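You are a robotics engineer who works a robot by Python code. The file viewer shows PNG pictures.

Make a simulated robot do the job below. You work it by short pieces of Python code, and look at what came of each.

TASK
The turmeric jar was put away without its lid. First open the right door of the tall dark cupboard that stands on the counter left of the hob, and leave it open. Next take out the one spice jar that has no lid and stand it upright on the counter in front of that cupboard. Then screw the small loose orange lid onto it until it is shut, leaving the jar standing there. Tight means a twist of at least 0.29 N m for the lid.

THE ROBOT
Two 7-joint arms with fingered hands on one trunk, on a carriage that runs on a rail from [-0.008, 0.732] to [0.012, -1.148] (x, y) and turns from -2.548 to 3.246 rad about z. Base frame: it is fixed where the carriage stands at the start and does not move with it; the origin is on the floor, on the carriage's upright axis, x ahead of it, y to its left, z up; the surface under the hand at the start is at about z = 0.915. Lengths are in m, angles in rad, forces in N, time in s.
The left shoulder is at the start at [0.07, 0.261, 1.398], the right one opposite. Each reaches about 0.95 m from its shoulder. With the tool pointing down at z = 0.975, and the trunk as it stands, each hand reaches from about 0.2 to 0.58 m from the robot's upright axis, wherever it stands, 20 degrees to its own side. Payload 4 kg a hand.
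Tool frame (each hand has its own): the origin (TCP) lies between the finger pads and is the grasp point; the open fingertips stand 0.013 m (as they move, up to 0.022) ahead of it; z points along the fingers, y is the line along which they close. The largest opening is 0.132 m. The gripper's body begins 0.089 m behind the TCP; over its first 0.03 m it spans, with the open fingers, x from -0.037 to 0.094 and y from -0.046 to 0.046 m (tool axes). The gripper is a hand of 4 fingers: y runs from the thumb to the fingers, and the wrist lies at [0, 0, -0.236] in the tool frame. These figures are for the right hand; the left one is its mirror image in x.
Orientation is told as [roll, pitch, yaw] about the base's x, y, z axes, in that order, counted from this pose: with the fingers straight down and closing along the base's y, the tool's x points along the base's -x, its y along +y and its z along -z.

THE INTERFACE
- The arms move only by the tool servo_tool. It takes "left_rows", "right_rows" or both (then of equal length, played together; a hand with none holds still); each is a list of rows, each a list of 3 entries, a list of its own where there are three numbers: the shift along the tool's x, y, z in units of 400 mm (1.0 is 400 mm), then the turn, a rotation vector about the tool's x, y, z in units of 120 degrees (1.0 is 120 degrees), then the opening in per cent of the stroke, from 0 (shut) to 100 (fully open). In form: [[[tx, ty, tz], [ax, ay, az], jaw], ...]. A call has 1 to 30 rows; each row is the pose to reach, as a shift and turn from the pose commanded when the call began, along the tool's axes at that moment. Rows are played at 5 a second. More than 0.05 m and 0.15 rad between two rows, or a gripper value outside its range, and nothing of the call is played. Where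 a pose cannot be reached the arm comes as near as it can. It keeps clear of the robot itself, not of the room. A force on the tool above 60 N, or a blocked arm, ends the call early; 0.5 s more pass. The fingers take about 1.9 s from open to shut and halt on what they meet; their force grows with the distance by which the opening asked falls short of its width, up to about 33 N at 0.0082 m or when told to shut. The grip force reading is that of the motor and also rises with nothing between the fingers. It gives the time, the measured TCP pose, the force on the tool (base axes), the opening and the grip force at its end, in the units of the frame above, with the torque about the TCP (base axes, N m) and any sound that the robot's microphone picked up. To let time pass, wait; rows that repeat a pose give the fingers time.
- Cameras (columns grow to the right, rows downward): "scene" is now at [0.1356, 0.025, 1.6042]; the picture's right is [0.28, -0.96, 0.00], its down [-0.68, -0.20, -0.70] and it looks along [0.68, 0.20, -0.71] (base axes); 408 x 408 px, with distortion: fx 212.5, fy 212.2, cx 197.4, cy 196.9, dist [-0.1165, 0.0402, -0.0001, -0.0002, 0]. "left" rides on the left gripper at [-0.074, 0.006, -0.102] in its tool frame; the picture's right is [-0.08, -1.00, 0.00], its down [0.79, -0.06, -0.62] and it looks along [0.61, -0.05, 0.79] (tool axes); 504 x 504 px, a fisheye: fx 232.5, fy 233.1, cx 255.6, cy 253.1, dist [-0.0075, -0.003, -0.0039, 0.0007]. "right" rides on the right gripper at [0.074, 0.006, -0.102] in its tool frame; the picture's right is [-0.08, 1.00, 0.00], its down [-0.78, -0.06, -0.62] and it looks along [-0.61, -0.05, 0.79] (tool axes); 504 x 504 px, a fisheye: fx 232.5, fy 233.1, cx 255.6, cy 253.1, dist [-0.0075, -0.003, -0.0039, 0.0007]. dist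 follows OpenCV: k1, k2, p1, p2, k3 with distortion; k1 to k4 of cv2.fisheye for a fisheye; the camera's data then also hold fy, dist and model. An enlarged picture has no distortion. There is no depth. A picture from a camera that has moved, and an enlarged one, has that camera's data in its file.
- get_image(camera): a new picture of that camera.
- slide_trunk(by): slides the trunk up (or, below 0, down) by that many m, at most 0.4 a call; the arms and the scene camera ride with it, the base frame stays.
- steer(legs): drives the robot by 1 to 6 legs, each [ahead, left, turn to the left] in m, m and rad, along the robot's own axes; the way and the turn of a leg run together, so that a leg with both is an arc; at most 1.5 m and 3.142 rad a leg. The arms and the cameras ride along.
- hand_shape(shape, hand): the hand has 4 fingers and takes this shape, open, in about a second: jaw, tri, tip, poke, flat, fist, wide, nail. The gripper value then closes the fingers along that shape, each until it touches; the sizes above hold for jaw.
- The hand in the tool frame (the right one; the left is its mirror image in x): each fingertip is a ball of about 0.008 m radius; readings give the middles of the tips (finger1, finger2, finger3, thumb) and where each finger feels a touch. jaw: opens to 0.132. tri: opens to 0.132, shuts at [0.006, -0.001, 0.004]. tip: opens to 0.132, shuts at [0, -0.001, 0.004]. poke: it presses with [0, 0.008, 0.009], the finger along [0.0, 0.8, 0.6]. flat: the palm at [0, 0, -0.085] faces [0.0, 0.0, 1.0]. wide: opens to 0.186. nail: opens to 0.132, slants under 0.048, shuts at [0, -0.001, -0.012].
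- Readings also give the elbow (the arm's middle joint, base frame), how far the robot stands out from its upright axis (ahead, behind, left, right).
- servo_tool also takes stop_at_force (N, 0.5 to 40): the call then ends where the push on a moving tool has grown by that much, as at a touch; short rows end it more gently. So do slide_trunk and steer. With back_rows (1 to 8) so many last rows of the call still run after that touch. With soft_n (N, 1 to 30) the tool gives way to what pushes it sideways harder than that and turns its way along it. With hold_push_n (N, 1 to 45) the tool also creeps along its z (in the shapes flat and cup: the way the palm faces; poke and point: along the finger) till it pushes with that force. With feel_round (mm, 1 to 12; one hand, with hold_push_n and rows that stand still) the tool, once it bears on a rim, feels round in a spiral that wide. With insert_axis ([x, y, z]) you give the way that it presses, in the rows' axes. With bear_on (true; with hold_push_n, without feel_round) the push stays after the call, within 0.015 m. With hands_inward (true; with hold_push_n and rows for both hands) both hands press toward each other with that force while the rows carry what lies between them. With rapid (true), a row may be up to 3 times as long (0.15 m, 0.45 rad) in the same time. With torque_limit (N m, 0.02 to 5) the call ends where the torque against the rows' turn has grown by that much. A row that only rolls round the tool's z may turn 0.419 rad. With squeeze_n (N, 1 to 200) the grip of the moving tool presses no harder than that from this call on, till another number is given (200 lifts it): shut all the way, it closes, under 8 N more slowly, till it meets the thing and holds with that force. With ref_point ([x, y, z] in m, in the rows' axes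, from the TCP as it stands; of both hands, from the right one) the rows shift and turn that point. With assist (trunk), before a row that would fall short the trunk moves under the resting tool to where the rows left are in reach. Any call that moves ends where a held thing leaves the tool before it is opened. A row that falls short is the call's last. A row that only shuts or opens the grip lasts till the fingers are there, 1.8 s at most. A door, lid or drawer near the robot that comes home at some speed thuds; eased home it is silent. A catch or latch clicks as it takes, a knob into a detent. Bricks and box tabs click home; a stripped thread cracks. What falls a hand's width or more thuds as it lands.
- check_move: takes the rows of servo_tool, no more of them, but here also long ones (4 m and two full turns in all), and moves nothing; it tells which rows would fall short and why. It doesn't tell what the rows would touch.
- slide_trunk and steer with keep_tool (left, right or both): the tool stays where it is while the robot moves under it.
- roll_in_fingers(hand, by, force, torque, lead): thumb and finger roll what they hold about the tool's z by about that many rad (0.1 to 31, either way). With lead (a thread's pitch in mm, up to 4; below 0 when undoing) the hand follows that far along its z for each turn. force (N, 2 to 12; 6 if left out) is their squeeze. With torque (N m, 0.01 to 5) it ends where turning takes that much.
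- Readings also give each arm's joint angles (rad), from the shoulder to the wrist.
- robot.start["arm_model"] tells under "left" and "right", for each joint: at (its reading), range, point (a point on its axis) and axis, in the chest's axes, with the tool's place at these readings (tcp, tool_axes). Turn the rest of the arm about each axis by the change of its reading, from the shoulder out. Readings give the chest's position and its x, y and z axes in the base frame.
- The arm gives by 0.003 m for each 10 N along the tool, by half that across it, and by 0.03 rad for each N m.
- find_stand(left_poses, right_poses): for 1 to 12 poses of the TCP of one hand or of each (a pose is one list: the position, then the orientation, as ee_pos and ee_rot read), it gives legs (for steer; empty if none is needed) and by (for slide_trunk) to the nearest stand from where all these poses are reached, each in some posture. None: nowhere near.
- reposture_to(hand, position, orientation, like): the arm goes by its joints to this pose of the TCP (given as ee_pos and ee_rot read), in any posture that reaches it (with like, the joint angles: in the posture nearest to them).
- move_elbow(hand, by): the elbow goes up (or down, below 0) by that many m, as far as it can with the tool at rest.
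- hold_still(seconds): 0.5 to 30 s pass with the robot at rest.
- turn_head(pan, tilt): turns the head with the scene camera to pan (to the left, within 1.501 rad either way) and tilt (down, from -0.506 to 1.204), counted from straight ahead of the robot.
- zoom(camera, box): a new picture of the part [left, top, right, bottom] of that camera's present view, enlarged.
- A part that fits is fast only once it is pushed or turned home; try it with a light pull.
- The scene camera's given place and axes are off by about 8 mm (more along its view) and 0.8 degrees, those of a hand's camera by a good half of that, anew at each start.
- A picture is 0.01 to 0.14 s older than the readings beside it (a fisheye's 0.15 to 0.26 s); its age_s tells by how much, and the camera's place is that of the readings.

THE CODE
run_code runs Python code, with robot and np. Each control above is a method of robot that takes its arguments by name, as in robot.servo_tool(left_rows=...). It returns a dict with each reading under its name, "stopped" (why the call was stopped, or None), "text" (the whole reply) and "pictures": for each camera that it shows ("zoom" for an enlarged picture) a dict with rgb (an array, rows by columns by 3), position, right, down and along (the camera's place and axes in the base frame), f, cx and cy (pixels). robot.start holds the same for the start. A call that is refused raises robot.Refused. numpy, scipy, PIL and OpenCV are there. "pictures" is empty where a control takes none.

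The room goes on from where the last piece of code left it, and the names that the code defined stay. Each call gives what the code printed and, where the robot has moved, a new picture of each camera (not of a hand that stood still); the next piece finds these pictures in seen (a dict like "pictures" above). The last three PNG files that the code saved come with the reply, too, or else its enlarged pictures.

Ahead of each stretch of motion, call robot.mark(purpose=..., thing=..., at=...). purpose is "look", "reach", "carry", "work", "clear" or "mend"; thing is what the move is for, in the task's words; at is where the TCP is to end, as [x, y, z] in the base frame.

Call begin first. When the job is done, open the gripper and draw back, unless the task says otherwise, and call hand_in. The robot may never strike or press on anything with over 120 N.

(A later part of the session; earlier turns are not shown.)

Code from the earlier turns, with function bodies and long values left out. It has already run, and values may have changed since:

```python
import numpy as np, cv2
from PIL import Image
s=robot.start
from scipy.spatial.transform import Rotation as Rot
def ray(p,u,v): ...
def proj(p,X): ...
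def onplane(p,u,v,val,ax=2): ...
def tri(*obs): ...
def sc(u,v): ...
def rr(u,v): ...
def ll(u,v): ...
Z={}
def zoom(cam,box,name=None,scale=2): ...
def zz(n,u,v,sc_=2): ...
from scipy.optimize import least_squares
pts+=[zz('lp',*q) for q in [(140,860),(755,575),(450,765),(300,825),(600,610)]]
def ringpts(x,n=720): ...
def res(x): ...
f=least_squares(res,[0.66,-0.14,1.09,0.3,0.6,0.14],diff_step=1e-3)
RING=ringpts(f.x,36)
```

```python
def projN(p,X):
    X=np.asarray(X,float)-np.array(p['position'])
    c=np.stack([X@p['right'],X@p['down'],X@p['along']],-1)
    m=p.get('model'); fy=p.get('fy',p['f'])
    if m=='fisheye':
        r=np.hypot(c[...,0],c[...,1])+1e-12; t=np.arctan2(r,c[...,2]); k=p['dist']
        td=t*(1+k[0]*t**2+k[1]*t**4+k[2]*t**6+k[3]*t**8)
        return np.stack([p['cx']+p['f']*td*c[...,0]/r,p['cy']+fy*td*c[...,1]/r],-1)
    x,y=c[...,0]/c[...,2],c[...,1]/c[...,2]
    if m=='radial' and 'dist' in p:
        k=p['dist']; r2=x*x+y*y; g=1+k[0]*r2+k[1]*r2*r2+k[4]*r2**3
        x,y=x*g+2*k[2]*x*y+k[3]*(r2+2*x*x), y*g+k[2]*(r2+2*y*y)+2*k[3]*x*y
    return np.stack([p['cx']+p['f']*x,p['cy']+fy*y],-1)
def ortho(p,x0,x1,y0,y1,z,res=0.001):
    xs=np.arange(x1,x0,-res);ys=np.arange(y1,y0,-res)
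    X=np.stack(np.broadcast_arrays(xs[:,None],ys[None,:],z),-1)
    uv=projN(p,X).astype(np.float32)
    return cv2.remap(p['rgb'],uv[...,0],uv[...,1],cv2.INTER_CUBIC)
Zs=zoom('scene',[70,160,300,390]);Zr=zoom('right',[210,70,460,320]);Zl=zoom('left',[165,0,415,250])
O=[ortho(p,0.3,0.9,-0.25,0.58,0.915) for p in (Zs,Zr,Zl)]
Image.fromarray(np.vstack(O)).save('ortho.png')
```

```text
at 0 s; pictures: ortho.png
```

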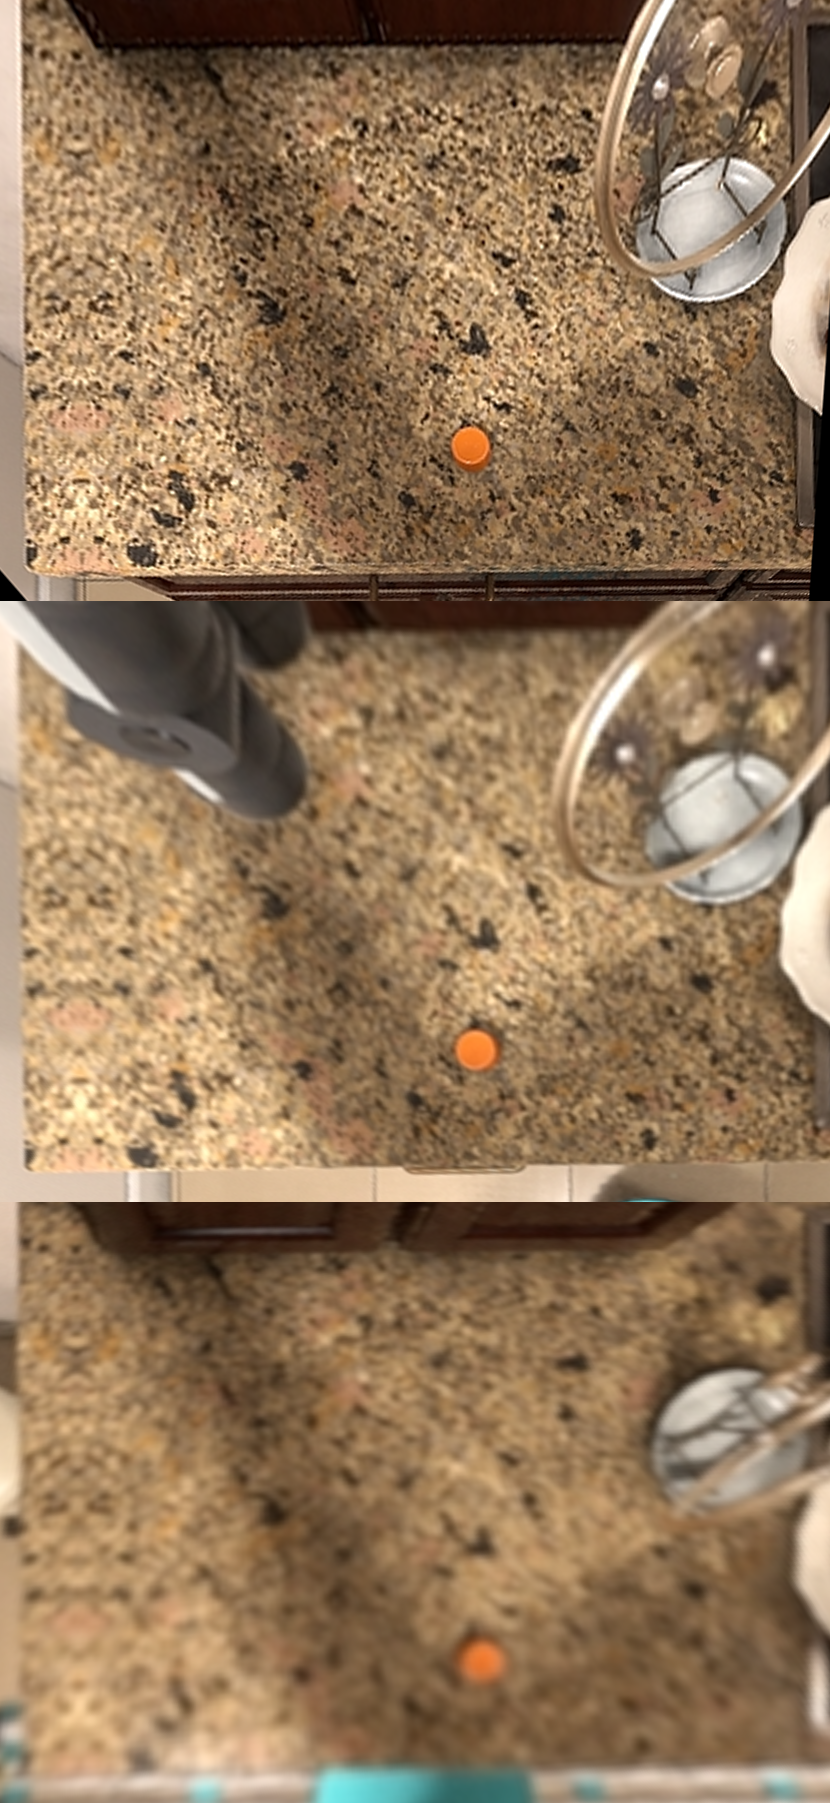

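```python
CAL={c:np.zeros(6) for c in ('scene','right','left')}
def cor(p,cam,cal=None):
    c=(cal or CAL)[cam]
    M=np.stack([p['right'],p['down'],p['along']],1)
    u,_,vt=np.linalg.svd(M);M=u@vt
    M2=M@Rot.from_rotvec(c[3:]).as_matrix()
    q=dict(p);q['position']=np.array(p['position'])+M@c[:3];q['right'],q['down'],q['along']=M2.T
    return q
def hp(im,s1=1.5,s2=12):
    g=cv2.cvtColor(im,cv2.COLOR_RGB2GRAY).astype(np.float32)
    return cv2.GaussianBlur(g,(0,0),s1)-cv2.GaussianBlur(g,(0,0),s2)
def match(pa,ca,pb,cb,box=(0.34,0.85,-0.2,0.55),z=0.915,w=24,sr=25,step=40,thr=0.65):
    x0,x1,y0,y1=box
    qa,qb=cor(pa,ca),cor(pb,cb)
    A=hp(ortho(qa,*box,z));B=hp(ortho(qb,*box,z));out=[]
    for i in range(w+sr,A.shape[0]-w-sr,step):
        for j in range(w+sr,A.shape[1]-w-sr,step):
            T=A[i-w:i+w+1,j-w:j+w+1]
            if T.std()<2: continue
            r=cv2.matchTemplate(B[i-w-sr:i+w+sr+1,j-w-sr:j+w+sr+1],T,cv2.TM_CCOEFF_NORMED)
            _,m,_,(jj,ii)=cv2.minMaxLoc(r)
            if m<thr or not(0<ii<2*sr and 0<jj<2*sr): continue
            di=.5*(r[ii-1,jj]-r[ii+1,jj])/(r[ii-1,jj]-2*m+r[ii+1,jj]);dj=.5*(r[ii,jj-1]-r[ii,jj+1])/(r[ii,jj-1]-2*m+r[ii,jj+1])
            Xa=[x1-i*.001,y1-j*.001,z];Xb=[x1-(i+ii+di-sr)*.001,y1-(j+jj+dj-sr)*.001,z]
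            out.append((projN(qa,Xa),projN(qb,Xb)))
    return (pa,ca,pb,cb,np.array([o[0] for o in out]),np.array([o[1] for o in out]))
def raysN(p,uv):
    # camera-frame unit rays
    q=dict(p);q.update(position=np.zeros(3),right=np.array([1.,0,0]),down=np.array([0,1.,0]),along=np.array([0,0,1.]))
    return np.array([ray(q,u,v)[1] for u,v in uv])
MS=[]
def addm(m):
    pa,ca,pb,cb,ua,ub=m
    print(ca,cb,len(ua))
    if len(ua): MS.append((pa,ca,pb,cb,raysN(pa,ua),raysN(pb,ub)))
addm(match(Zs,'scene',Zr,'right'));addm(match(Zs,'scene',Zl,'left'));addm(match(Zr,'right',Zl,'left'))
TP=[] # triangulated point groups: list of (pic,cam,u,v)
def tp(*o): TP.append(o)
def zc_(n,cam,u,v): p,u,v=zz(n,u,v); return (p,cam,u,v)
tp(zc_('sp','scene',246,380),zc_('rp','right',680,474),zc_('lp','left',283,760))
tp(zc_('sp','scene',516,307),zc_('rp','right',343,707),zc_('lp','left',505,632))
tp(zc_('sp','scene',509,333),zc_('rp','right',257,830),zc_('lp','left',553,346))
tp(zc_('sh','scene',437,150),zc_('rh','right',520,785))
tp(zc_('sh','scene',310,660),zc_('rh','right',408,185))
def tric(*obs,cal=None): return tri(*[(cor(p,c,cal),u,v) for p,c,u,v in obs])
ZC=0.915
KP=[] # known points (pic,cam,u,v,X,sigma)
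def solve(zsig=0.002,z0=0.915):
    global ZC
    names=['scene','right','left']
    def res(x):
        cal={n:x[6*i:6*i+6] for i,n in enumerate(names)};zc=x[18];r=[]
        for pa,ca,pb,cb,da,db in MS:
            E=[]
            for p,c,d in((pa,ca,da),(pb,cb,db)):
                q=cor(p,c,cal);w=d@np.stack([q['right'],q['down'],q['along']])
                E.append(q['position']+w*((zc-q['position'][2])/w[:,2])[:,None])
            r+=list(((E[0]-E[1])[:,:2]/0.001/np.sqrt(max(1,len(da)/15))).ravel())
        for o in TP:
            X,_=tric(*o,cal=cal)
            for p,c,u,v in o:
                oo,d=ray(cor(p,c,cal),u,v);r+=list(np.cross(X-oo,d)/0.0015)
        for p,c,u,v,X,sg in KP:
            oo,d=ray(cor(p,c,cal),u,v);r+=list(np.cross(X-oo,d)/sg)
        for i,n in enumerate(names):
            k=1 if i==0 else .55
            r+=list(cal[n][:3]/(np.array([.004,.004,.007])*k))+list(cal[n][3:]/(0.008*k))
        r.append((zc-z0)/zsig)
        return np.array(r)
    x0=np.r_[[CAL[n] for n in names]].ravel();x0=np.r_[x0,ZC]
    f=least_squares(res,x0,loss='soft_l1',f_scale=2,x_scale=0.005)
    for i,n in enumerate(names): CAL[n]=f.x[6*i:6*i+6]
    ZC=f.x[18]
    print(CAL,ZC,'rms',np.sqrt(np.mean(f.fun**2)),np.median(abs(f.fun)))
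solve()
for o in TP: print(tric(*o))
print('hl',tric(zc_('sh','scene',434,219),zc_('rh','right',524,680)))
print('panel corner R',tric(zc_('sp','scene',148,225),zc_('rp','right',742,803),zc_('lp','left',305,380)))
print('hinge',tric(zc_('sb','scene',189,388),zc_('lp','left',15,285)))
for q in [(190,493),(555,562),(0,462)]:
    p,u,v=zz('sb',*q);print(onplane(cor(p,'scene'),u,v,0.92))
```

```text
scene right 141
scene left 151
right left 148
{'scene': array([ 0.0029, -0.0029, -0.0198,  0.0018,  0.0041, -0.0023]), 'right': array([ 0.0016, -0.0035,  0.0018,  0.0032,  0.0008,  0.0016]), 'left': array([ 0.0009, -0.0012, -0.0035, -0.0027,  0.0028, -0.0032])} 0.9155543804946509 rms 0.5071149050224061 0.06498032139941395
(array([ 0.6526, -0.066 ,  1.0877]), [0.0009, 0.0011, 0.0004])
(array([ 0.7259, -0.1708,  1.0872]), [0.0005, 0.0006, 0.0002])
(array([ 0.895 , -0.2262,  0.9203]), [0.0025, 0.002, 0.0017])
(array([ 0.8446, -0.0456,  1.4351]), [0.0008, 0.0008])
(array([ 0.8153, -0.0465,  1.3156]), [0.0014, 0.0014])
hl (array([ 0.8138, -0.0465,  1.4282]), [0.0008, 0.0008])
panel corner R (array([ 0.843 , -0.0262,  0.9916]), [0.0012, 0.0024, 0.0013])
hinge (array([0.8437, 0.183 , 1.0268]), [0.0021, 0.0021])
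[0.8631 0.1857 0.92  ]
[ 0.8664 -0.0553  0.92  ]
[0.8564 0.3182 0.92  ]
at 0 s; pictures: none, as the robot has not moved
```

```python
AM=s['arm_model']
ST=dict(s)
R0=np.array([[-1.,0,0],[0,1,0],[0,0,-1]])
def rpy2R(r): return Rot.from_euler('xyz',r).as_matrix()@R0
def R2rpy(R): return Rot.from_matrix(R@R0.T).as_euler('xyz')
def pose(h,st=None):
    st=st or ST; return np.array(st[h+'_ee_pos']),rpy2R(st[h+'_ee_rot'])
def fk(h,q,chest=None,cR=None):
    m=AM[h];R=np.eye(3);t=np.zeros(3);P=[];A=[]
    for i in range(7):
        p=np.array(m['point'][i]);a=np.array(m['axis'][i]);a=a/np.linalg.norm(a)
        P.append(R@p+t);A.append(R@a)
        Ri=Rot.from_rotvec(a*(q[i]-m['at'][i])).as_matrix()
        t=t+R@(p-Ri@p);R=R@Ri
    chest=np.array(ST['chest position']) if chest is None else np.array(chest)
    cR=np.array(ST['chest axes']).T if cR is None else cR
    return cR@(R@np.array(m['tcp'])+t)+chest,cR@R@np.array(m['tool_axes']).T,np.array(P)@cR.T+chest,np.array(A)@cR.T
def ik(h,p,R,q0,chest=None,cR=None,n=60):
    q=np.array(q0,float);lo,hi=np.array(AM[h]['range']).T
    for it in range(n):
        t,Rt,P,A=fk(h,q,chest,cR)
        e=np.r_[p-t,0.3*Rot.from_matrix(R@Rt.T).as_rotvec()]
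        if np.linalg.norm(e)<1e-4: break
        J=np.vstack([np.cross(A,t-P).T,0.3*A.T])
        for k in range(3):
            dq=J.T@np.linalg.solve(J@J.T+1e-4*np.eye(6),e)
            bad=((q>=hi-1e-6)&(dq>0))|((q<=lo+1e-6)&(dq<0))
            if not bad.any():break
            J[:,bad]=0
        dq*=min(1,0.3/max(abs(dq).max(),1e-9));q=np.clip(q+dq,lo,hi)
    return q,np.linalg.norm(e)
def toolR(h,yaw,down,roll=0):
    # tool z heads along yaw, pitched down by 'down' (deg); hand camera on top for roll=0
    yaw,down,roll=np.radians([yaw,down,roll])
    z=np.array([np.cos(yaw)*np.cos(down),np.sin(yaw)*np.cos(down),-np.sin(down)])
    up=np.array([np.cos(yaw)*np.sin(down),np.sin(yaw)*np.sin(down),np.cos(down)])
    x=up if h=='right' else -up
    return np.stack([x,np.cross(z,x),z],1)@Rot.from_rotvec([0,0,roll]).as_matrix()
CMD={h:pose(h) for h in('left','right')}
JAW={'left':100.,'right':100.}
def mkrows(h,path,base=None):
    p0,Rc=base or CMD[h];rows=[]
    for p,R,j in path:
        rows.append([list(map(float,Rc.T@(p-p0)/0.4)),list(map(float,Rot.from_matrix(Rc.T@R).as_rotvec()/np.radians(120))),float(j)])
    return rows
from scipy.interpolate import CubicSpline
from scipy.spatial.transform import Slerp, RotationSpline
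def mkpath(h,keys,n=None,dmax=0.04,amax=0.125,start=None,ease=True):
    # keys: list of (pos,R,jaw); smooth path from the commanded pose
    k=[start or (CMD[h][0],CMD[h][1],JAW[h])]+[(np.array(a,float),b,c) for a,b,c in keys]
    c=[0]
    for a,b in zip(k,k[1:]):
        c.append(c[-1]+max(np.linalg.norm(b[0]-a[0])/dmax,Rot.from_matrix(a[1].T@b[1]).magnitude()/amax,1e-3))
    c=np.array(c)
    ps=CubicSpline(c,[a[0] for a in k],bc_type='natural');rs=Slerp(c,Rot.from_matrix([a[1] for a in k]))
    N=n or max(2,int(np.ceil(c[-1]*1.12)))
    while True:
        u=np.arange(1,N+1)/N
        if ease:
            uu=np.linspace(0,1,400);v=np.minimum(1,0.35+np.minimum(uu,1-uu)*N/3.0);cs=np.r_[0,np.cumsum((v[1:]+v[:-1]))];u=np.interp(u,uu,cs/cs[-1])
        t=np.clip(u*c[-1],0,c[-1])
        P=ps(t);Rm=rs(t).as_matrix();J=np.interp(t,c,[a[2] for a in k])
        PP=np.vstack([k[0][0],P]);RR=Rot.from_matrix(np.concatenate([[k[0][1]],Rm]))
        if n or (np.linalg.norm(np.diff(PP,axis=0),axis=1).max()<0.048 and (RR[:-1].inv()*RR[1:]).magnitude().max()<0.145): break
        N+=1
    return list(zip(P,Rm,J))
def sim(h,path,q=None,chest=None,cR=None,every=3):
    q=np.array(ST[h+'_joint angles']) if q is None else q
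    for i,(p,R,j) in enumerate(path):
        q,e=ik(h,p,R,q,chest,cR)
        if i%every==0 or i==len(path)-1 or e>2e-3:
            P=fk(h,q,chest,cR)[2];print(i,p.round(3),'q',q.round(2),'err %.3f'%e,'elb',P[3].round(2),'wr',P[5].round(2))
    return q
def go(left=None,right=None,quiet=False,**kw):
    global ST
    a={}
    if left is not None: a['left_rows']=mkrows('left',left)
    if right is not None: a['right_rows']=mkrows('right',right)
    r=robot.servo_tool(**a,**kw);upd(r)
    for h,pa in(('left',left),('right',right)):
        if pa is None: continue
        JAW[h]=pa[-1][2]
        pm,Rm=pose(h)
        dp=np.linalg.norm(pm-pa[-1][0]);da=Rot.from_matrix(Rm.T@pa[-1][1]).magnitude()
        if r['stopped'] or kw.get('soft_n') or kw.get('hold_push_n') or dp>0.006 or da>0.04: CMD[h]=(pm,Rm)
        else: CMD[h]=(pa[-1][0],pa[-1][1])
        print(h,'off goal %.4f %.3f'%(dp,da))
    if not quiet: print(r['text'])
    return r
def upd(r):
    global ST
    ST={**ST,**r}
    return r
def chk(left=None,right=None):
    a={}
    if left is not None: a['left_rows']=mkrows('left',left)
    if right is not None: a['right_rows']=mkrows('right',right)
    print(robot.check_move(**a)['text'])
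print(fk('left',s['left_joint angles'])[:2],fk('right',s['right_joint angles'])[:2])
HB=np.array([0.815,-0.046,1.375]);HG=np.array([0.843,0.183,0])
Rg=toolR('left',0,0)
pre=HB-0.09*Rg[:,2]
path=mkpath('left',[([0.655,0.10,1.42],toolR('left',-8,38),75),(pre,Rg,45)])
q=sim('left',path);print(len(path));chk(left=path)
arc=[]
for th in np.arange(0,106,5):
    Rz=Rot.from_euler('z',-th,degrees=True).as_matrix()
    arc.append((HG+Rz@(HB-HG),Rz@Rg,0))
q=sim('left',arc,q)
```

```text
(array([0.5262, 0.304 , 1.5305]), array([[-1.    , -0.0022, -0.0003],
       [-0.0022,  1.    , -0.0013],
       [ 0.0003, -0.0013, -1.    ]])) (array([ 0.4622, -0.1431,  1.506 ]), array([[-1.    ,  0.0016, -0.0014],
       [ 0.0016,  1.    ,  0.0003],
       [ 0.0014,  0.0003, -1.    ]]))
0 [0.537 0.29  1.523] q [ 2.38  0.69 -1.88  1.21 -1.09  1.94 -1.05] err 0.000 elb [0.29 0.47 1.61] wr [0.52 0.29 1.76]
3 [0.585 0.216 1.479] q [ 2.33  0.69 -1.84  1.46 -1.25  1.55 -0.88] err 0.000 elb [0.3  0.47 1.6 ] wr [0.5  0.22 1.7 ]
6 [0.633 0.139 1.438] q [ 2.28  0.61 -1.86  1.66 -1.57  1.2  -0.61] err 0.000 elb [0.32 0.45 1.6 ] wr [0.48 0.16 1.61]
9 [0.674 0.063 1.406] q [ 2.24  0.41 -1.93  1.76 -2.06  1.08 -0.11] err 0.000 elb [0.35 0.38 1.61] wr [0.47 0.08 1.52]
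12 [ 0.71  -0.012  1.384] q [ 2.12  0.12 -1.98  1.7  -2.54  1.3   0.32] err 0.000 elb [0.39 0.28 1.58] wr [ 0.48 -0.    1.42]
14 [ 0.725 -0.046  1.375] q [ 2.04 -0.02 -2.02  1.59 -2.7   1.41  0.42] err 0.000 elb [0.41 0.23 1.55] wr [ 0.49 -0.05  1.37]
15
every row is in reach
left fingertips at the last pose, as now bent (base frame): [[0.729, 0.028, 1.399], [0.729, 0.028, 1.376], [0.729, 0.028, 1.353], [0.728, -0.122, 1.376]]
0 [ 0.815 -0.046  1.375] q [ 1.95 -0.06 -2.04  1.25 -2.75  1.16  0.33] err 0.000 elb [0.42 0.21 1.52] wr [ 0.58 -0.05  1.37]
3 [ 0.757 -0.031  1.375] q [ 2.15  0.05 -2.23  1.65 -2.86  1.05  0.66] err 0.000 elb [0.39 0.25 1.59] wr [0.53 0.03 1.38]
4 [ 0.738 -0.023  1.375] q [ 2.39 -0.21 -2.57  1.74 -2.86  0.99  1.16] err 0.008 elb [0.34 0.17 1.64] wr [0.51 0.05 1.38]
5 [ 0.721 -0.013  1.375] q [ 2.44 -0.22 -2.57  1.82 -2.86  0.98  1.2 ] err 0.031 elb [0.32 0.16 1.66] wr [0.49 0.06 1.39]
6 [ 0.704 -0.001  1.375] q [ 2.5  -0.22 -2.57  1.9  -2.86  0.98  1.24] err 0.055 elb [0.31 0.16 1.67] wr [0.48 0.06 1.39]
7 [0.689 0.011 1.375] q [ 2.55 -0.23 -2.57  1.97 -2.86  0.99  1.28] err 0.080 elb [0.29 0.16 1.68] wr [0.46 0.07 1.4 ]
8 [0.674 0.026 1.375] q [ 2.6  -0.25 -2.57  2.04 -2.86  1.01  1.32] err 0.105 elb [0.28 0.15 1.69] wr [0.44 0.08 1.4 ]
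9 [0.661 0.041 1.375] q [ 2.64 -0.27 -2.57  2.11 -2.86  1.04  1.36] err 0.132 elb [0.26 0.15 1.69] wr [0.42 0.09 1.4 ]
10 [0.65  0.057 1.375] q [ 2.67 -0.3  -2.57  2.18 -2.86  1.11  1.42] err 0.159 elb [0.25 0.13 1.7 ] wr [0.4  0.09 1.4 ]
12 [0.631 0.093 1.375] q [ 1.78  0.97 -1.72  1.92 -2.86 -0.11 -0.16] err 0.000 elb [0.3  0.55 1.44] wr [0.51 0.3  1.38]
15 [0.615 0.151 1.375] q [ 1.91  1.01 -1.92  1.71 -2.86 -0.65 -0.14] err 0.000 elb [0.28 0.56 1.46] wr [0.55 0.38 1.38]
18 [0.614 0.211 1.375] q [ 1.92  0.93 -2.01  1.37 -2.86 -1.19 -0.12] err 0.000 elb [0.3  0.54 1.47] wr [0.61 0.45 1.38]
21 [0.629 0.269 1.375] q [ 1.8   0.72 -1.97  0.83 -2.86 -1.77 -0.06] err 0.000 elb [0.36 0.49 1.45] wr [0.69 0.5  1.38]
at 0 s; pictures: scene
```

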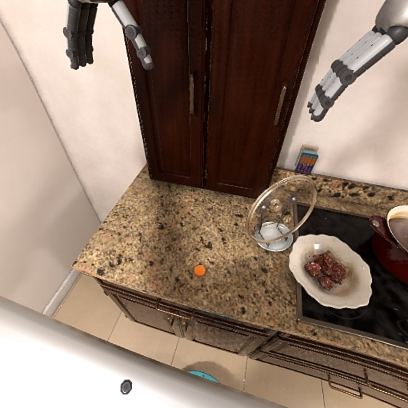

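```python
rng=np.random.default_rng(0)
def margin(h,q):
    lo,hi=np.array(AM[h]['range']).T; return np.minimum(q-lo,hi-q).min()
def sols(h,p,R,N=60,chest=None,cR=None):
    lo,hi=np.array(AM[h]['range']).T;out=[]
    for i in range(N):
        q,e=ik(h,p,R,lo+(hi-lo)*rng.uniform(.1,.9,7),chest,cR,n=80)
        if e<1e-3 and all(abs(q-o).max()>0.25 for o in out): out.append(q)
    return sorted(out,key=lambda q:-margin(h,q))
for q in sols('left',pre,Rg):
    q2=q.copy();m=margin('left',q);E=0
    for p,R,j in arc:
        q2,e=ik('left',p,R,q2);m=min(m,margin('left',q2));E=max(E,e)
    print(q.round(2),fk('left',q)[2][3].round(2),'m0 %.2f m %.2f err %.3f'%(margin('left',q),m,E),q2.round(2))
chk(left=path[2::3]+[(HB,Rg,40)]+arc[1::2])
```

```text
[ 1.76  0.13 -2.02  1.71  0.12 -1.51 -2.7 ] [0.44 0.28 1.45] m0 0.30 m 0.00 err 0.000 [ 1.15  0.6  -0.69  0.75 -0.66  1.88 -3.  ]
[ 0.84 -0.16 -0.9   1.55 -0.69 -1.22  2.54] [0.35 0.18 1.17] m0 0.24 m 0.06 err 0.000 [ 1.85  0.72 -2.51  1.02  0.53  1.77  2.65]
[ 0.81 -0.16 -0.59  1.79  2.6   1.22 -1.01] [0.35 0.18 1.16] m0 0.24 m 0.00 err 0.116 [ 1.87  0.7  -2.56  1.02  0.57  1.78  2.63]
[ 1.12  0.07 -0.95  1.75  2.82  1.43 -0.61] [0.41 0.26 1.25] m0 0.05 m 0.00 err 0.116 [ 1.87  0.7  -2.56  1.02  0.57  1.78  2.63]
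[ 1.92  0.06 -1.86  1.62 -2.82  1.46  0.27] [0.42 0.25 1.51] m0 0.04 m 0.00 err 0.159 [ 1.8   0.72 -1.97  0.83 -2.86 -1.77 -0.06]
[ 1.21  0.1  -1.38  1.61 -0.34 -1.45  2.98] [0.42 0.27 1.27] m0 0.02 m 0.00 err 0.000 [ 1.54  0.8  -1.82  0.92  0.12  1.72  2.91]
[ 2.24 -0.17 -2.57  1.78  0.49 -1.29 -2.1 ] [0.37 0.18 1.6 ] m0 0.00 m 0.00 err 0.000 [ 1.92  0.61 -2.42  0.76 -2.53 -1.87 -0.2 ]
[ 0.66 -0.4  -0.62  1.52 -0.88 -1.    2.28] [0.29 0.1  1.15] m0 0.00 m 0.00 err 0.000 [ 1.1   0.59 -0.26  1.07  2.35 -1.87  0.57]
[ 1.48  0.15 -1.71  1.66 -0.11 -1.52 -3.  ] [0.44 0.29 1.36] m0 0.00 m 0.00 err 0.000 [ 1.15  0.6  -0.69  0.75 -0.66  1.88 -3.  ]
left hand would fall short: row 9, 10, 11, 12, 13, 14, 15, 16, 17 (row 9: joint 3, 5 at its end (1 is at the shoulder); short by 0.025 m and 0.14 rad; another posture of the arm reaches the last pose; with assist the robot looks for a place from which the rows are in reach)
left fingertips at the last pose, as now bent (base frame): [[0.699, 0.245, 1.399], [0.699, 0.245, 1.376], [0.699, 0.245, 1.353], [0.554, 0.285, 1.376]]
at 0 s; pictures: scene
```

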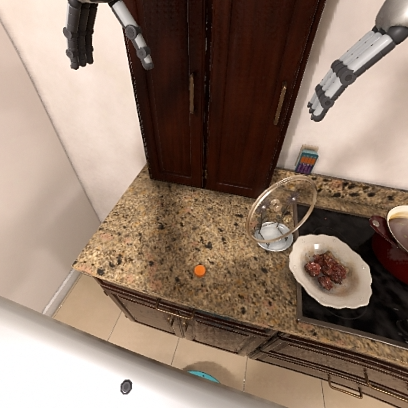

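```python
def doorarc(Rg,P,ths,lag=0,T=100):
    out=[]
    for th in ths:
        Rz=Rot.from_euler('z',-th,degrees=True).as_matrix()
        Rh=Rot.from_euler('z',-th*(1-lag/T),degrees=True).as_matrix()
        out.append((HG+Rz@(P-HG),Rh@Rg,0))
    return out
import io,contextlib
for yaw0,dn,lag in [(-10,15,10),(-15,15,20),(-20,10,25),(-20,20,25),(-10,25,10),(0,30,0),(-15,25,20),(-25,15,30)]:
    Rg=toolR('left',yaw0,dn);pre=HB-0.08*Rg[:,2]
    path=mkpath('left',[([0.655,0.12,1.45],toolR('left',yaw0*.7,45+dn*.3),75),(pre,Rg,45)])
    full=path[2::3]+[path[-1],(HB,Rg,40)]+doorarc(Rg,HB,np.arange(10,101,10),lag)
    print(yaw0,dn,lag);chk(left=full)
    q=np.array(ST['left_joint angles']);Q=[]
    for p,R,j in full:
        q,e=ik('left',p,R,q);Q.append(q)
    Q=np.array(Q);print('  min',Q.min(0).round(2),'max',Q.max(0).round(2))
```

```text
-10 15 10
every row is in reach
left fingertips at the last pose, as now bent (base frame): [[0.693, 0.227, 1.397], [0.694, 0.232, 1.374], [0.695, 0.238, 1.352], [0.546, 0.259, 1.375]]
  min [ 2.02  0.06 -2.36  1.07 -2.86 -1.54 -0.97] max [ 2.35  0.83 -1.85  1.86 -1.17  1.7   0.14]
-15 15 20
every row is in reach
left fingertips at the last pose, as now bent (base frame): [[0.694, 0.233, 1.397], [0.695, 0.239, 1.374], [0.696, 0.245, 1.352], [0.546, 0.253, 1.375]]
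  min [ 1.99  0.12 -2.41  1.17 -2.86 -1.42 -0.99] max [ 2.34  0.82 -1.84  1.84 -1.17  1.7   0.07]
-20 10 25
every row is in reach
left fingertips at the last pose, as now bent (base frame): [[0.695, 0.235, 1.398], [0.695, 0.239, 1.375], [0.695, 0.243, 1.352], [0.546, 0.253, 1.375]]
  min [ 1.92  0.19 -2.27  1.17 -2.86 -1.42 -1.  ] max [ 2.34  0.9  -1.82  1.86 -1.17  1.68  0.08]
-20 20 25
every row is in reach
left fingertips at the last pose, as now bent (base frame): [[0.694, 0.231, 1.396], [0.695, 0.239, 1.374], [0.696, 0.247, 1.352], [0.546, 0.253, 1.374]]
  min [ 1.97  0.16 -2.57  1.18 -2.85 -1.41 -1.01] max [ 2.45  0.72 -1.82  1.73 -1.17  1.69 -0.11]
-10 25 10
every row is in reach
left fingertips at the last pose, as now bent (base frame): [[0.692, 0.223, 1.395], [0.694, 0.233, 1.374], [0.696, 0.242, 1.353], [0.546, 0.26, 1.374]]
  min [ 1.45  0.05 -2.2   1.02 -2.07  0.17 -3.  ] max [ 2.34  0.97 -1.24  1.71 -0.52  1.7  -0.16]
0 30 0
every row is in reach
left fingertips at the last pose, as now bent (base frame): [[0.692, 0.222, 1.393], [0.694, 0.233, 1.373], [0.696, 0.244, 1.353], [0.546, 0.26, 1.374]]
  min [ 1.53 -0.06 -2.05  0.93 -1.93  0.42 -3.  ] max [ 2.35  0.97 -1.34  1.71 -0.57  1.73 -0.2 ]
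-15 25 20
every row is in reach
left fingertips at the last pose, as now bent (base frame): [[0.694, 0.229, 1.395], [0.695, 0.239, 1.374], [0.696, 0.249, 1.353], [0.546, 0.253, 1.374]]
  min [ 1.53  0.11 -2.07  1.12 -2.07  0.25 -3.  ] max [ 2.34  0.99 -1.43  1.71 -0.52  1.7  -0.25]
-25 15 30
every row is in reach
left fingertips at the last pose, as now bent (base frame): [[0.694, 0.233, 1.397], [0.695, 0.239, 1.374], [0.696, 0.245, 1.352], [0.546, 0.253, 1.375]]
  min [ 1.92  0.23 -2.56  1.15 -2.75 -1.45 -1.03] max [ 2.39  0.73 -1.81  1.74 -1.16  1.7  -0.16]
at 0 s; pictures: scene
```

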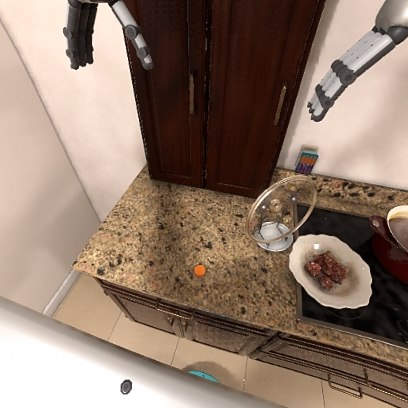

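```python
Rg=toolR('left',-12,13);pre=HB-0.085*Rg[:,2]
path=mkpath('left',[([0.66,0.11,1.44],toolR('left',-9,46),70),(pre,Rg,35)])
full=path[2::3]+[path[-1],(HB,Rg,40)]+doorarc(Rg,HB,np.arange(10,106,10),15)
chk(left=full)
robot.mark(purpose='reach',thing='handle of the right cupboard door',at=list(map(float,HB)))
r=go(left=path)
```

```text
every row is in reach
left fingertips at the last pose, as now bent (base frame): [[0.694, 0.231, 1.397], [0.695, 0.236, 1.375], [0.695, 0.241, 1.352], [0.546, 0.255, 1.375]]
left off goal 0.0014 0.005
t: 3.2
left_ee_pos: [0.7332, -0.0283, 1.3952]
left_ee_rot: [-0.019, -1.345, -0.194]
left_force: [-1.0, -0.2, -0.4]
left_wrist_torque: [-0.01, 0.0, -0.02]
left_opening: 0.0428
left_finger_force: 0.0
left_shape: jaw
left_fingertips: [[-0.0226, 0.0292, 0.0053], [0.0005, 0.0293, 0.0049], [0.0228, 0.0283, 0.0052], [0.0002, -0.03, 0.0037]]
left_joint angles: [2.115, 0.197, -1.957, 1.63, -2.501, 1.011, 0.173]
left_elbow: [0.3948, 0.3049, 1.5782]
right_ee_pos: [0.4627, -0.1416, 1.5071]
right_ee_rot: [0.001, 0.0, -0.001]
right_force: [-0.3, 0.4, -0.2]
right_wrist_torque: [0.01, 0.0, -0.02]
right_opening: 0.1319
right_finger_force: 0.1
right_shape: jaw
right_fingertips: [[0.023, 0.0747, 0.0053], [-0.0002, 0.0739, 0.0045], [-0.0234, 0.0734, 0.0046], [0.0005, -0.076, 0.0048]]
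right_joint angles: [2.164, 0.538, -1.281, 1.777, 2.25, -1.984, -0.105]
right_elbow: [0.3444, -0.4259, 1.5941]
left joints allow a turn about the tool's z of: [1.745, -3.491]
trunk travel left (down, up): [-0.875, 0.065]
robot x, y, heading: [0.0018, -0.0044, -0.001]
stands out: [0.761, 0.219, 0.944, 1.359]
chest position: [-0.0009, 0.0003, 1.3966]
chest axes: [[1.0, 0.0, 0.0001], [0.0, 1.0, -0.0003], [-0.0001, 0.0003, 1.0]]
head pan, tilt: [0.284, 0.789]
at 3 s; pictures: scene, left
```

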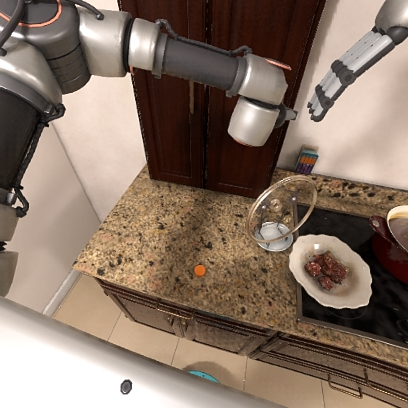

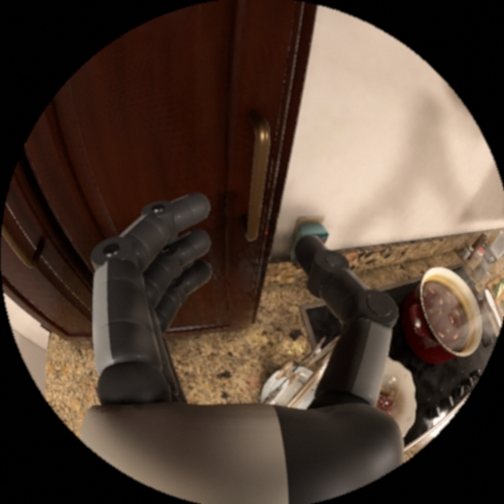

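```python
zoom('left',[185,100,335,250],'lh2')
zoom('left',[90,260,290,420],'lb2')
zoom('right',[272,305,356,389],'rh2')
for n,X in dict(topbase=[0.8446,-0.0456,1.4351],bot=[0.8153,-0.0465,1.3156],hl=[0.8138,-0.0465,1.4282]).items():
    print(n,proj(cor(Z['lh2'],'left'),X)*2)
print(proj(cor(Z['lb2'],'left'),[0.843,-0.0262,0.9916])*2)
```

```text
topbase [467.8526 161.9313]
bot [450.9977 928.0427]
hl [517.9047 315.4379]
[787.0775 297.824 ]
at 3 s; pictures: lh2.png, lb2.png, rh2.png
```

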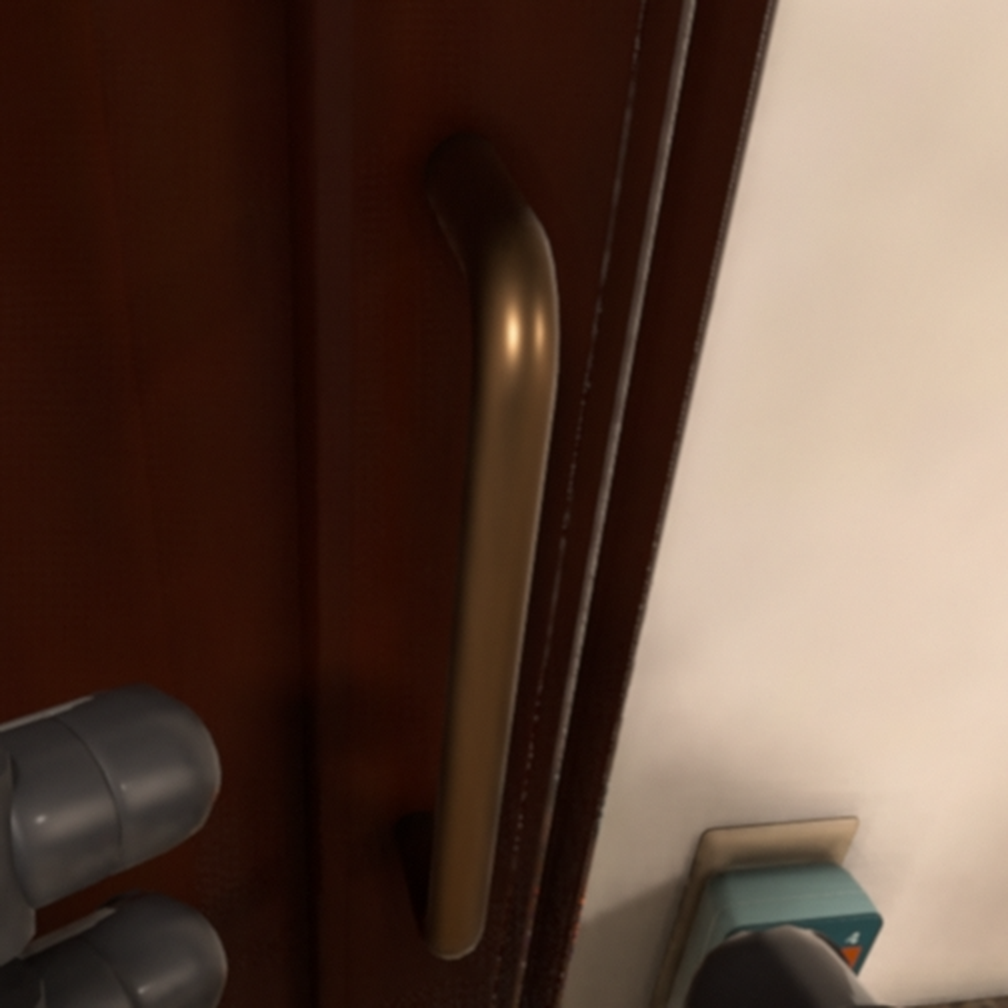

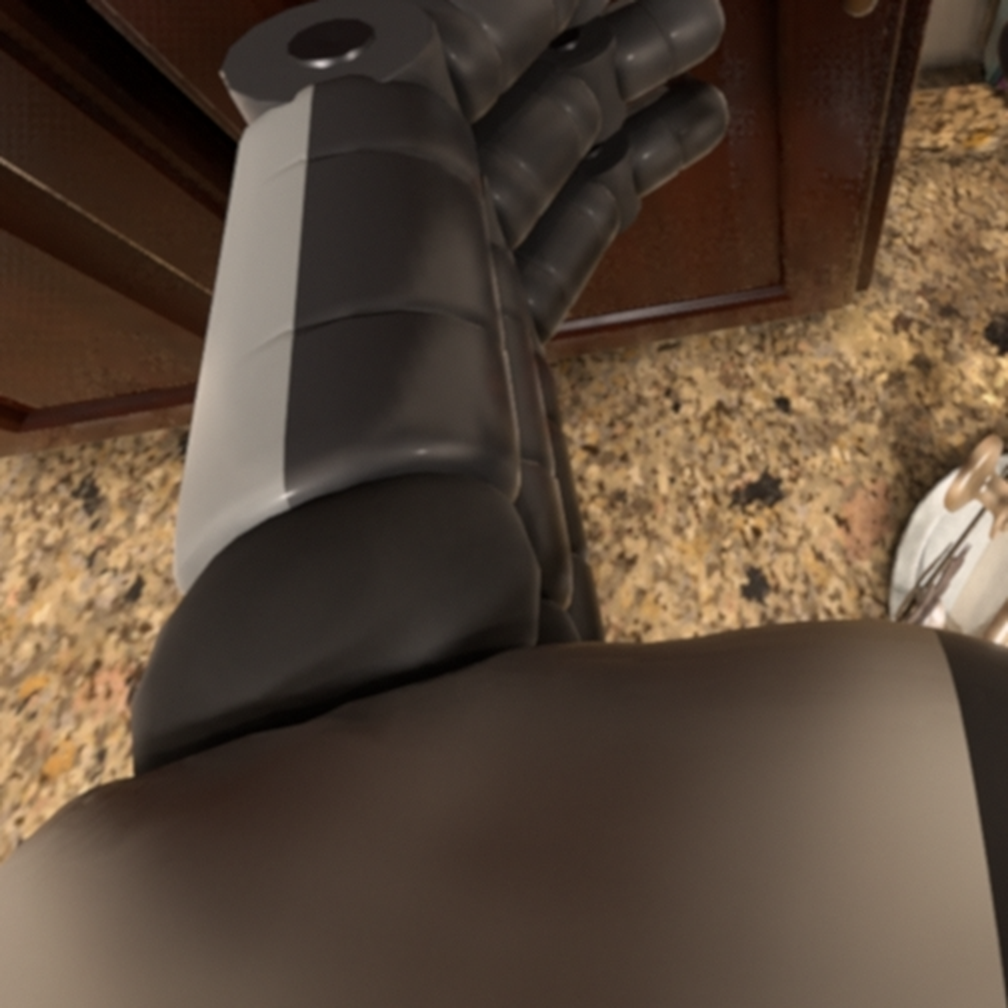

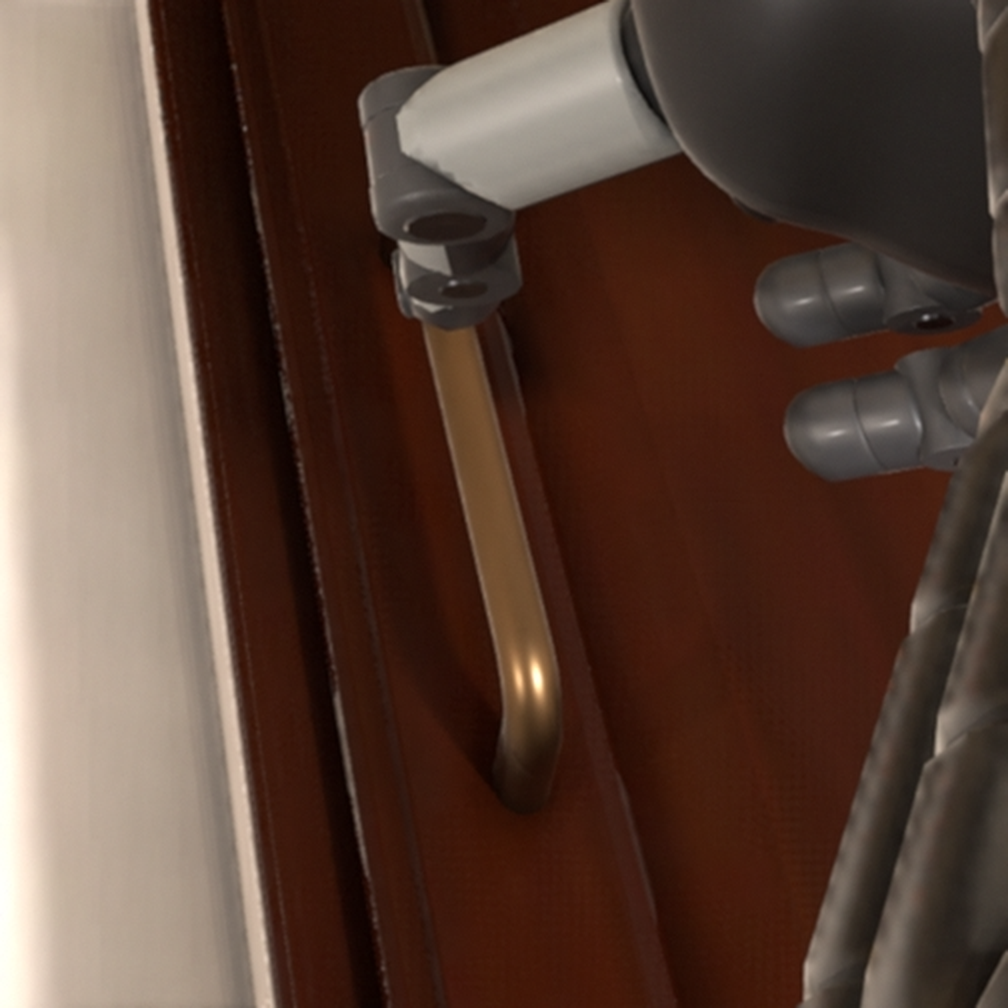

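```python
print(tric(zc_('sh','scene',437,150),zc_('rh','right',520,785),zc_('lh2','left',460,168)))
print(tric(zc_('sh','scene',310,660),zc_('rh','right',408,185),zc_('lh2','left',455,935)))
HB=np.array([0.8155,-0.0467,1.375])
G=HB-0.001*Rg[:,2]
path=mkpath('left',[(G,Rg,30)],n=5)
path+=[(G,Rg,0),(G,Rg,0)]
r=go(left=path)
```

```text
(array([ 0.8467, -0.0453,  1.4342]), [0.0009, 0.0009, 0.0006])
(array([ 0.8131, -0.0466,  1.3167]), [0.0013, 0.0016, 0.0004])
left off goal 0.0027 0.005
t: 7.5
left_ee_pos: [0.8127, -0.0483, 1.376]
left_ee_rot: [-0.006, -1.347, -0.207]
left_force: [-1.0, -3.7, -0.5]
left_mean force: [1.78, -2.52, 0.04]
left_wrist_torque: [0.07, -0.06, 0.02]
left_opening: 0.0034
left_finger_force: 32.9
left_shape: jaw
left_fingertips: [[-0.0228, -0.0087, -0.0018], [-0.0006, 0.0061, 0.0039], [0.023, -0.0058, -0.0017], [-0.0004, -0.0031, -0.003]]
left_touch: [-, -, [0.0238, 0.0009, -0.012], [0.0005, -0.007, -0.0199]]
left_joint angles: [1.995, 0.087, -1.977, 1.281, -2.498, 0.819, 0.063]
left_elbow: [0.4158, 0.262, 1.542]
right_ee_pos: [0.4625, -0.143, 1.5075]
right_ee_rot: [0.001, 0.0, -0.001]
right_force: [0.6, -0.1, -0.3]
right_mean force: [-0.48, 0.32, -0.03]
right_wrist_torque: [-0.02, -0.03, 0.01]
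right_opening: 0.1319
right_finger_force: 0.1
right_shape: jaw
right_fingertips: [[0.023, 0.0747, 0.0053], [-0.0002, 0.0739, 0.0045], [-0.0234, 0.0734, 0.0046], [0.0005, -0.076, 0.0048]]
right_joint angles: [2.162, 0.538, -1.281, 1.777, 2.25, -1.984, -0.105]
right_elbow: [0.3444, -0.4259, 1.5941]
left joints allow a turn about the tool's z of: [3.491, -3.665]
trunk travel left (down, up): [-0.875, 0.065]
robot x, y, heading: [0.0018, -0.0044, -0.001]
stands out: [0.829, 0.219, 0.944, 1.359]
chest position: [-0.0007, 0.0002, 1.3979]
chest axes: [[1.0, -0.0002, 0.0005], [0.0002, 1.0, 0.0003], [-0.0005, -0.0003, 1.0]]
head pan, tilt: [0.284, 0.789]
at 8 s; pictures: scene, left
```

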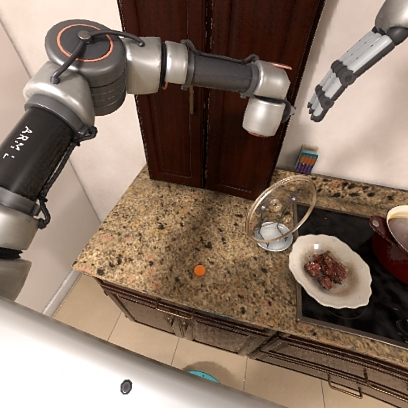

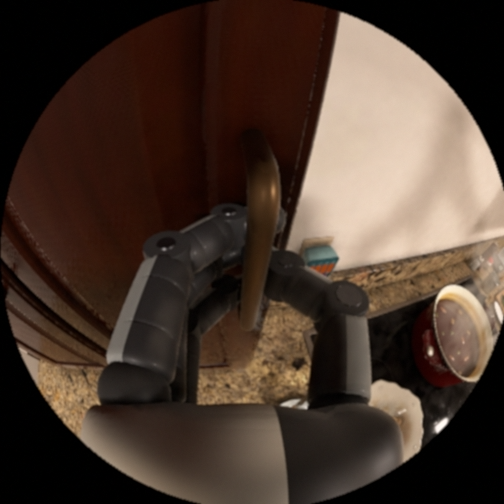

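```python
p0,Rc=pose('left');CMD['left']=(p0,Rc)
bar=p0-0.017*Rc[:,2]
ang=lambda P:np.degrees(np.arctan2(*(P-HG)[[1,0]]))
th0=(ang(HB)-ang(bar)+180)%360-180;print('open now',th0,bar,np.linalg.norm((bar-HG)[:2]),np.linalg.norm((HB-HG)[:2]))
def swing(ths,bar,Rc,k=0.85):
    out=[]
    for t in ths:
        b=HG+Rot.from_euler('z',-t,degrees=True).apply(bar-HG);Rh=Rot.from_euler('z',-t*k,degrees=True).as_matrix()@Rc
        out.append((b+0.017*Rh[:,2],Rh,0))
    return out
steps=np.r_[1.5,3,4,np.full(13,5.),4,2.5];ths=np.cumsum(steps)*(82-th0)/steps.sum()
path=swing(ths,bar,Rc,0.88)
chk(left=path)
robot.mark(purpose='work',thing='right cupboard door',at=list(map(float,path[-1][0])))
r=go(left=path,soft_n=10)
```

```text
open now 4.710596580212041 [ 0.7965 -0.0448  1.3798] 0.23249127202874367 0.23134031209454178
every row is in reach
left fingertips at the last pose, as now bent (base frame): [[0.606, 0.159, 1.4], [0.62, 0.16, 1.376], [0.607, 0.168, 1.355], [0.61, 0.165, 1.378]]
left off goal 0.0016 0.006
t: 11.6
left_ee_pos: [0.614, 0.1634, 1.3759]
left_ee_rot: [0.013, -1.351, -1.412]
left_force: [1.8, -1.0, 0.1]
left_wrist_torque: [-0.18, -0.12, -0.13]
left_opening: 0.0
left_finger_force: 33.2
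left_shape: jaw
left_fingertips: [[-0.0231, -0.0114, -0.0018], [0.0006, 0.0053, 0.0058], [0.0229, -0.0052, 0.0016], [0.0002, -0.0007, -0.0021]]
left_touch: [[-0.0219, 0.0068, -0.0216], -, [0.0242, 0.0048, -0.011], -]
left_joint angles: [2.218, 0.871, -2.269, 1.623, -2.878, -0.81, -0.044]
left_elbow: [0.288, 0.5299, 1.5391]
right_ee_pos: [0.4641, -0.1417, 1.5072]
right_ee_rot: [0.001, 0.0, -0.001]
right_force: [0.5, -0.5, -0.2]
right_wrist_torque: [0.01, 0.02, -0.01]
right_opening: 0.1319
right_finger_force: 0.1
right_shape: jaw
right_fingertips: [[0.023, 0.0747, 0.0053], [-0.0002, 0.0739, 0.0045], [-0.0234, 0.0734, 0.0046], [0.0005, -0.076, 0.0048]]
right_joint angles: [2.162, 0.538, -1.281, 1.777, 2.248, -1.984, -0.105]
right_elbow: [0.3444, -0.4259, 1.5941]
left joints allow a turn about the tool's z of: [2.967, -3.142]
trunk travel left (down, up): [-0.875, 0.065]
robot x, y, heading: [0.0018, -0.0044, -0.001]
stands out: [0.655, 0.219, 0.944, 1.359]
chest position: [-0.0002, 0.0003, 1.399]
chest axes: [[1.0, -0.0001, -0.0004], [0.0001, 1.0, 0.0], [0.0004, 0.0, 1.0]]
head pan, tilt: [0.284, 0.789]
at 12 s; pictures: scene, left
```

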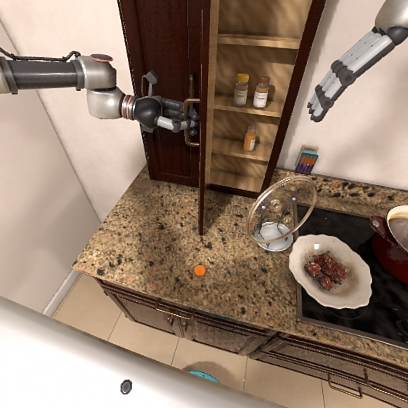

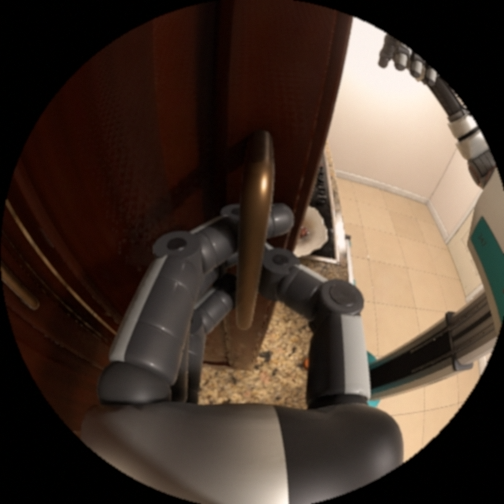

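```python
p0,Rc=pose('left');CMD['left']=(p0,Rc)
bar=p0-0.017*Rc[:,2]
th0=(ang(HB)-ang(bar)+180)%360-180;print('open now',th0)
path=swing(np.linspace(0,100-th0,7)[1:],bar,Rc,0.85)
chk(left=path)
robot.mark(purpose='work',thing='right cupboard door',at=list(map(float,path[-1][0])))
r=go(left=path,stop_at_force=8)
zoom('scene',[215,55,295,135],'sj1')
zoom('scene',[215,110,285,180],'sj2')
zoom('scene',[200,0,330,130],'sj3')
```

```text
open now 82.36883028591888
every row is in reach
left fingertips at the last pose, as now bent (base frame): [[0.607, 0.232, 1.4], [0.624, 0.228, 1.376], [0.614, 0.237, 1.354], [0.619, 0.236, 1.377]]
left off goal 0.0586 0.204
t: 13.1
left_ee_pos: [0.614, 0.1753, 1.3761]
left_ee_rot: [0.017, -1.351, -1.473]
left_force: [3.1, -2.8, 0.4]
left_wrist_torque: [-0.19, -0.11, -0.02]
left_opening: 0.0
left_finger_force: 33.2
left_shape: jaw
left_fingertips: [[-0.0232, -0.012, -0.0009], [0.0006, 0.0053, 0.0058], [0.0229, -0.0052, 0.0016], [0.0002, -0.0007, -0.0021]]
left_touch: [[-0.0219, 0.0061, -0.0204], -, [0.0247, 0.0043, -0.0101], -]
left_joint angles: [2.206, 0.859, -2.281, 1.553, -2.873, -0.923, -0.065]
left_elbow: [0.2937, 0.5285, 1.5359]
right_ee_pos: [0.4641, -0.1436, 1.5075]
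right_ee_rot: [0.002, 0.0, -0.001]
right_force: [0.0, 0.3, -0.1]
right_wrist_torque: [-0.03, -0.02, -0.02]
right_opening: 0.1319
right_finger_force: 0.2
right_shape: jaw
right_fingertips: [[0.023, 0.0747, 0.0053], [-0.0002, 0.0739, 0.0045], [-0.0234, 0.0734, 0.0046], [0.0005, -0.076, 0.0048]]
right_joint angles: [2.162, 0.538, -1.281, 1.777, 2.248, -1.984, -0.105]
right_elbow: [0.3444, -0.4259, 1.5941]
left joints allow a turn about the tool's z of: [2.793, -3.142]
trunk travel left (down, up): [-0.876, 0.064]
robot x, y, heading: [0.0018, -0.0044, -0.001]
stands out: [0.657, 0.219, 0.944, 1.359]
chest position: [0.0014, -0.0015, 1.3982]
chest axes: [[1.0, 0.0001, -0.0007], [-0.0001, 1.0, 0.0011], [0.0007, -0.0011, 1.0]]
head pan, tilt: [0.284, 0.789]
stopped in row 2 (left hand): the force on the tool changed by as much as was asked; the commanded pose now lies on the row's line, as far along as the tool got
at 13 s; pictures: scene, left, sj1.png, sj2.png, sj3.png
```

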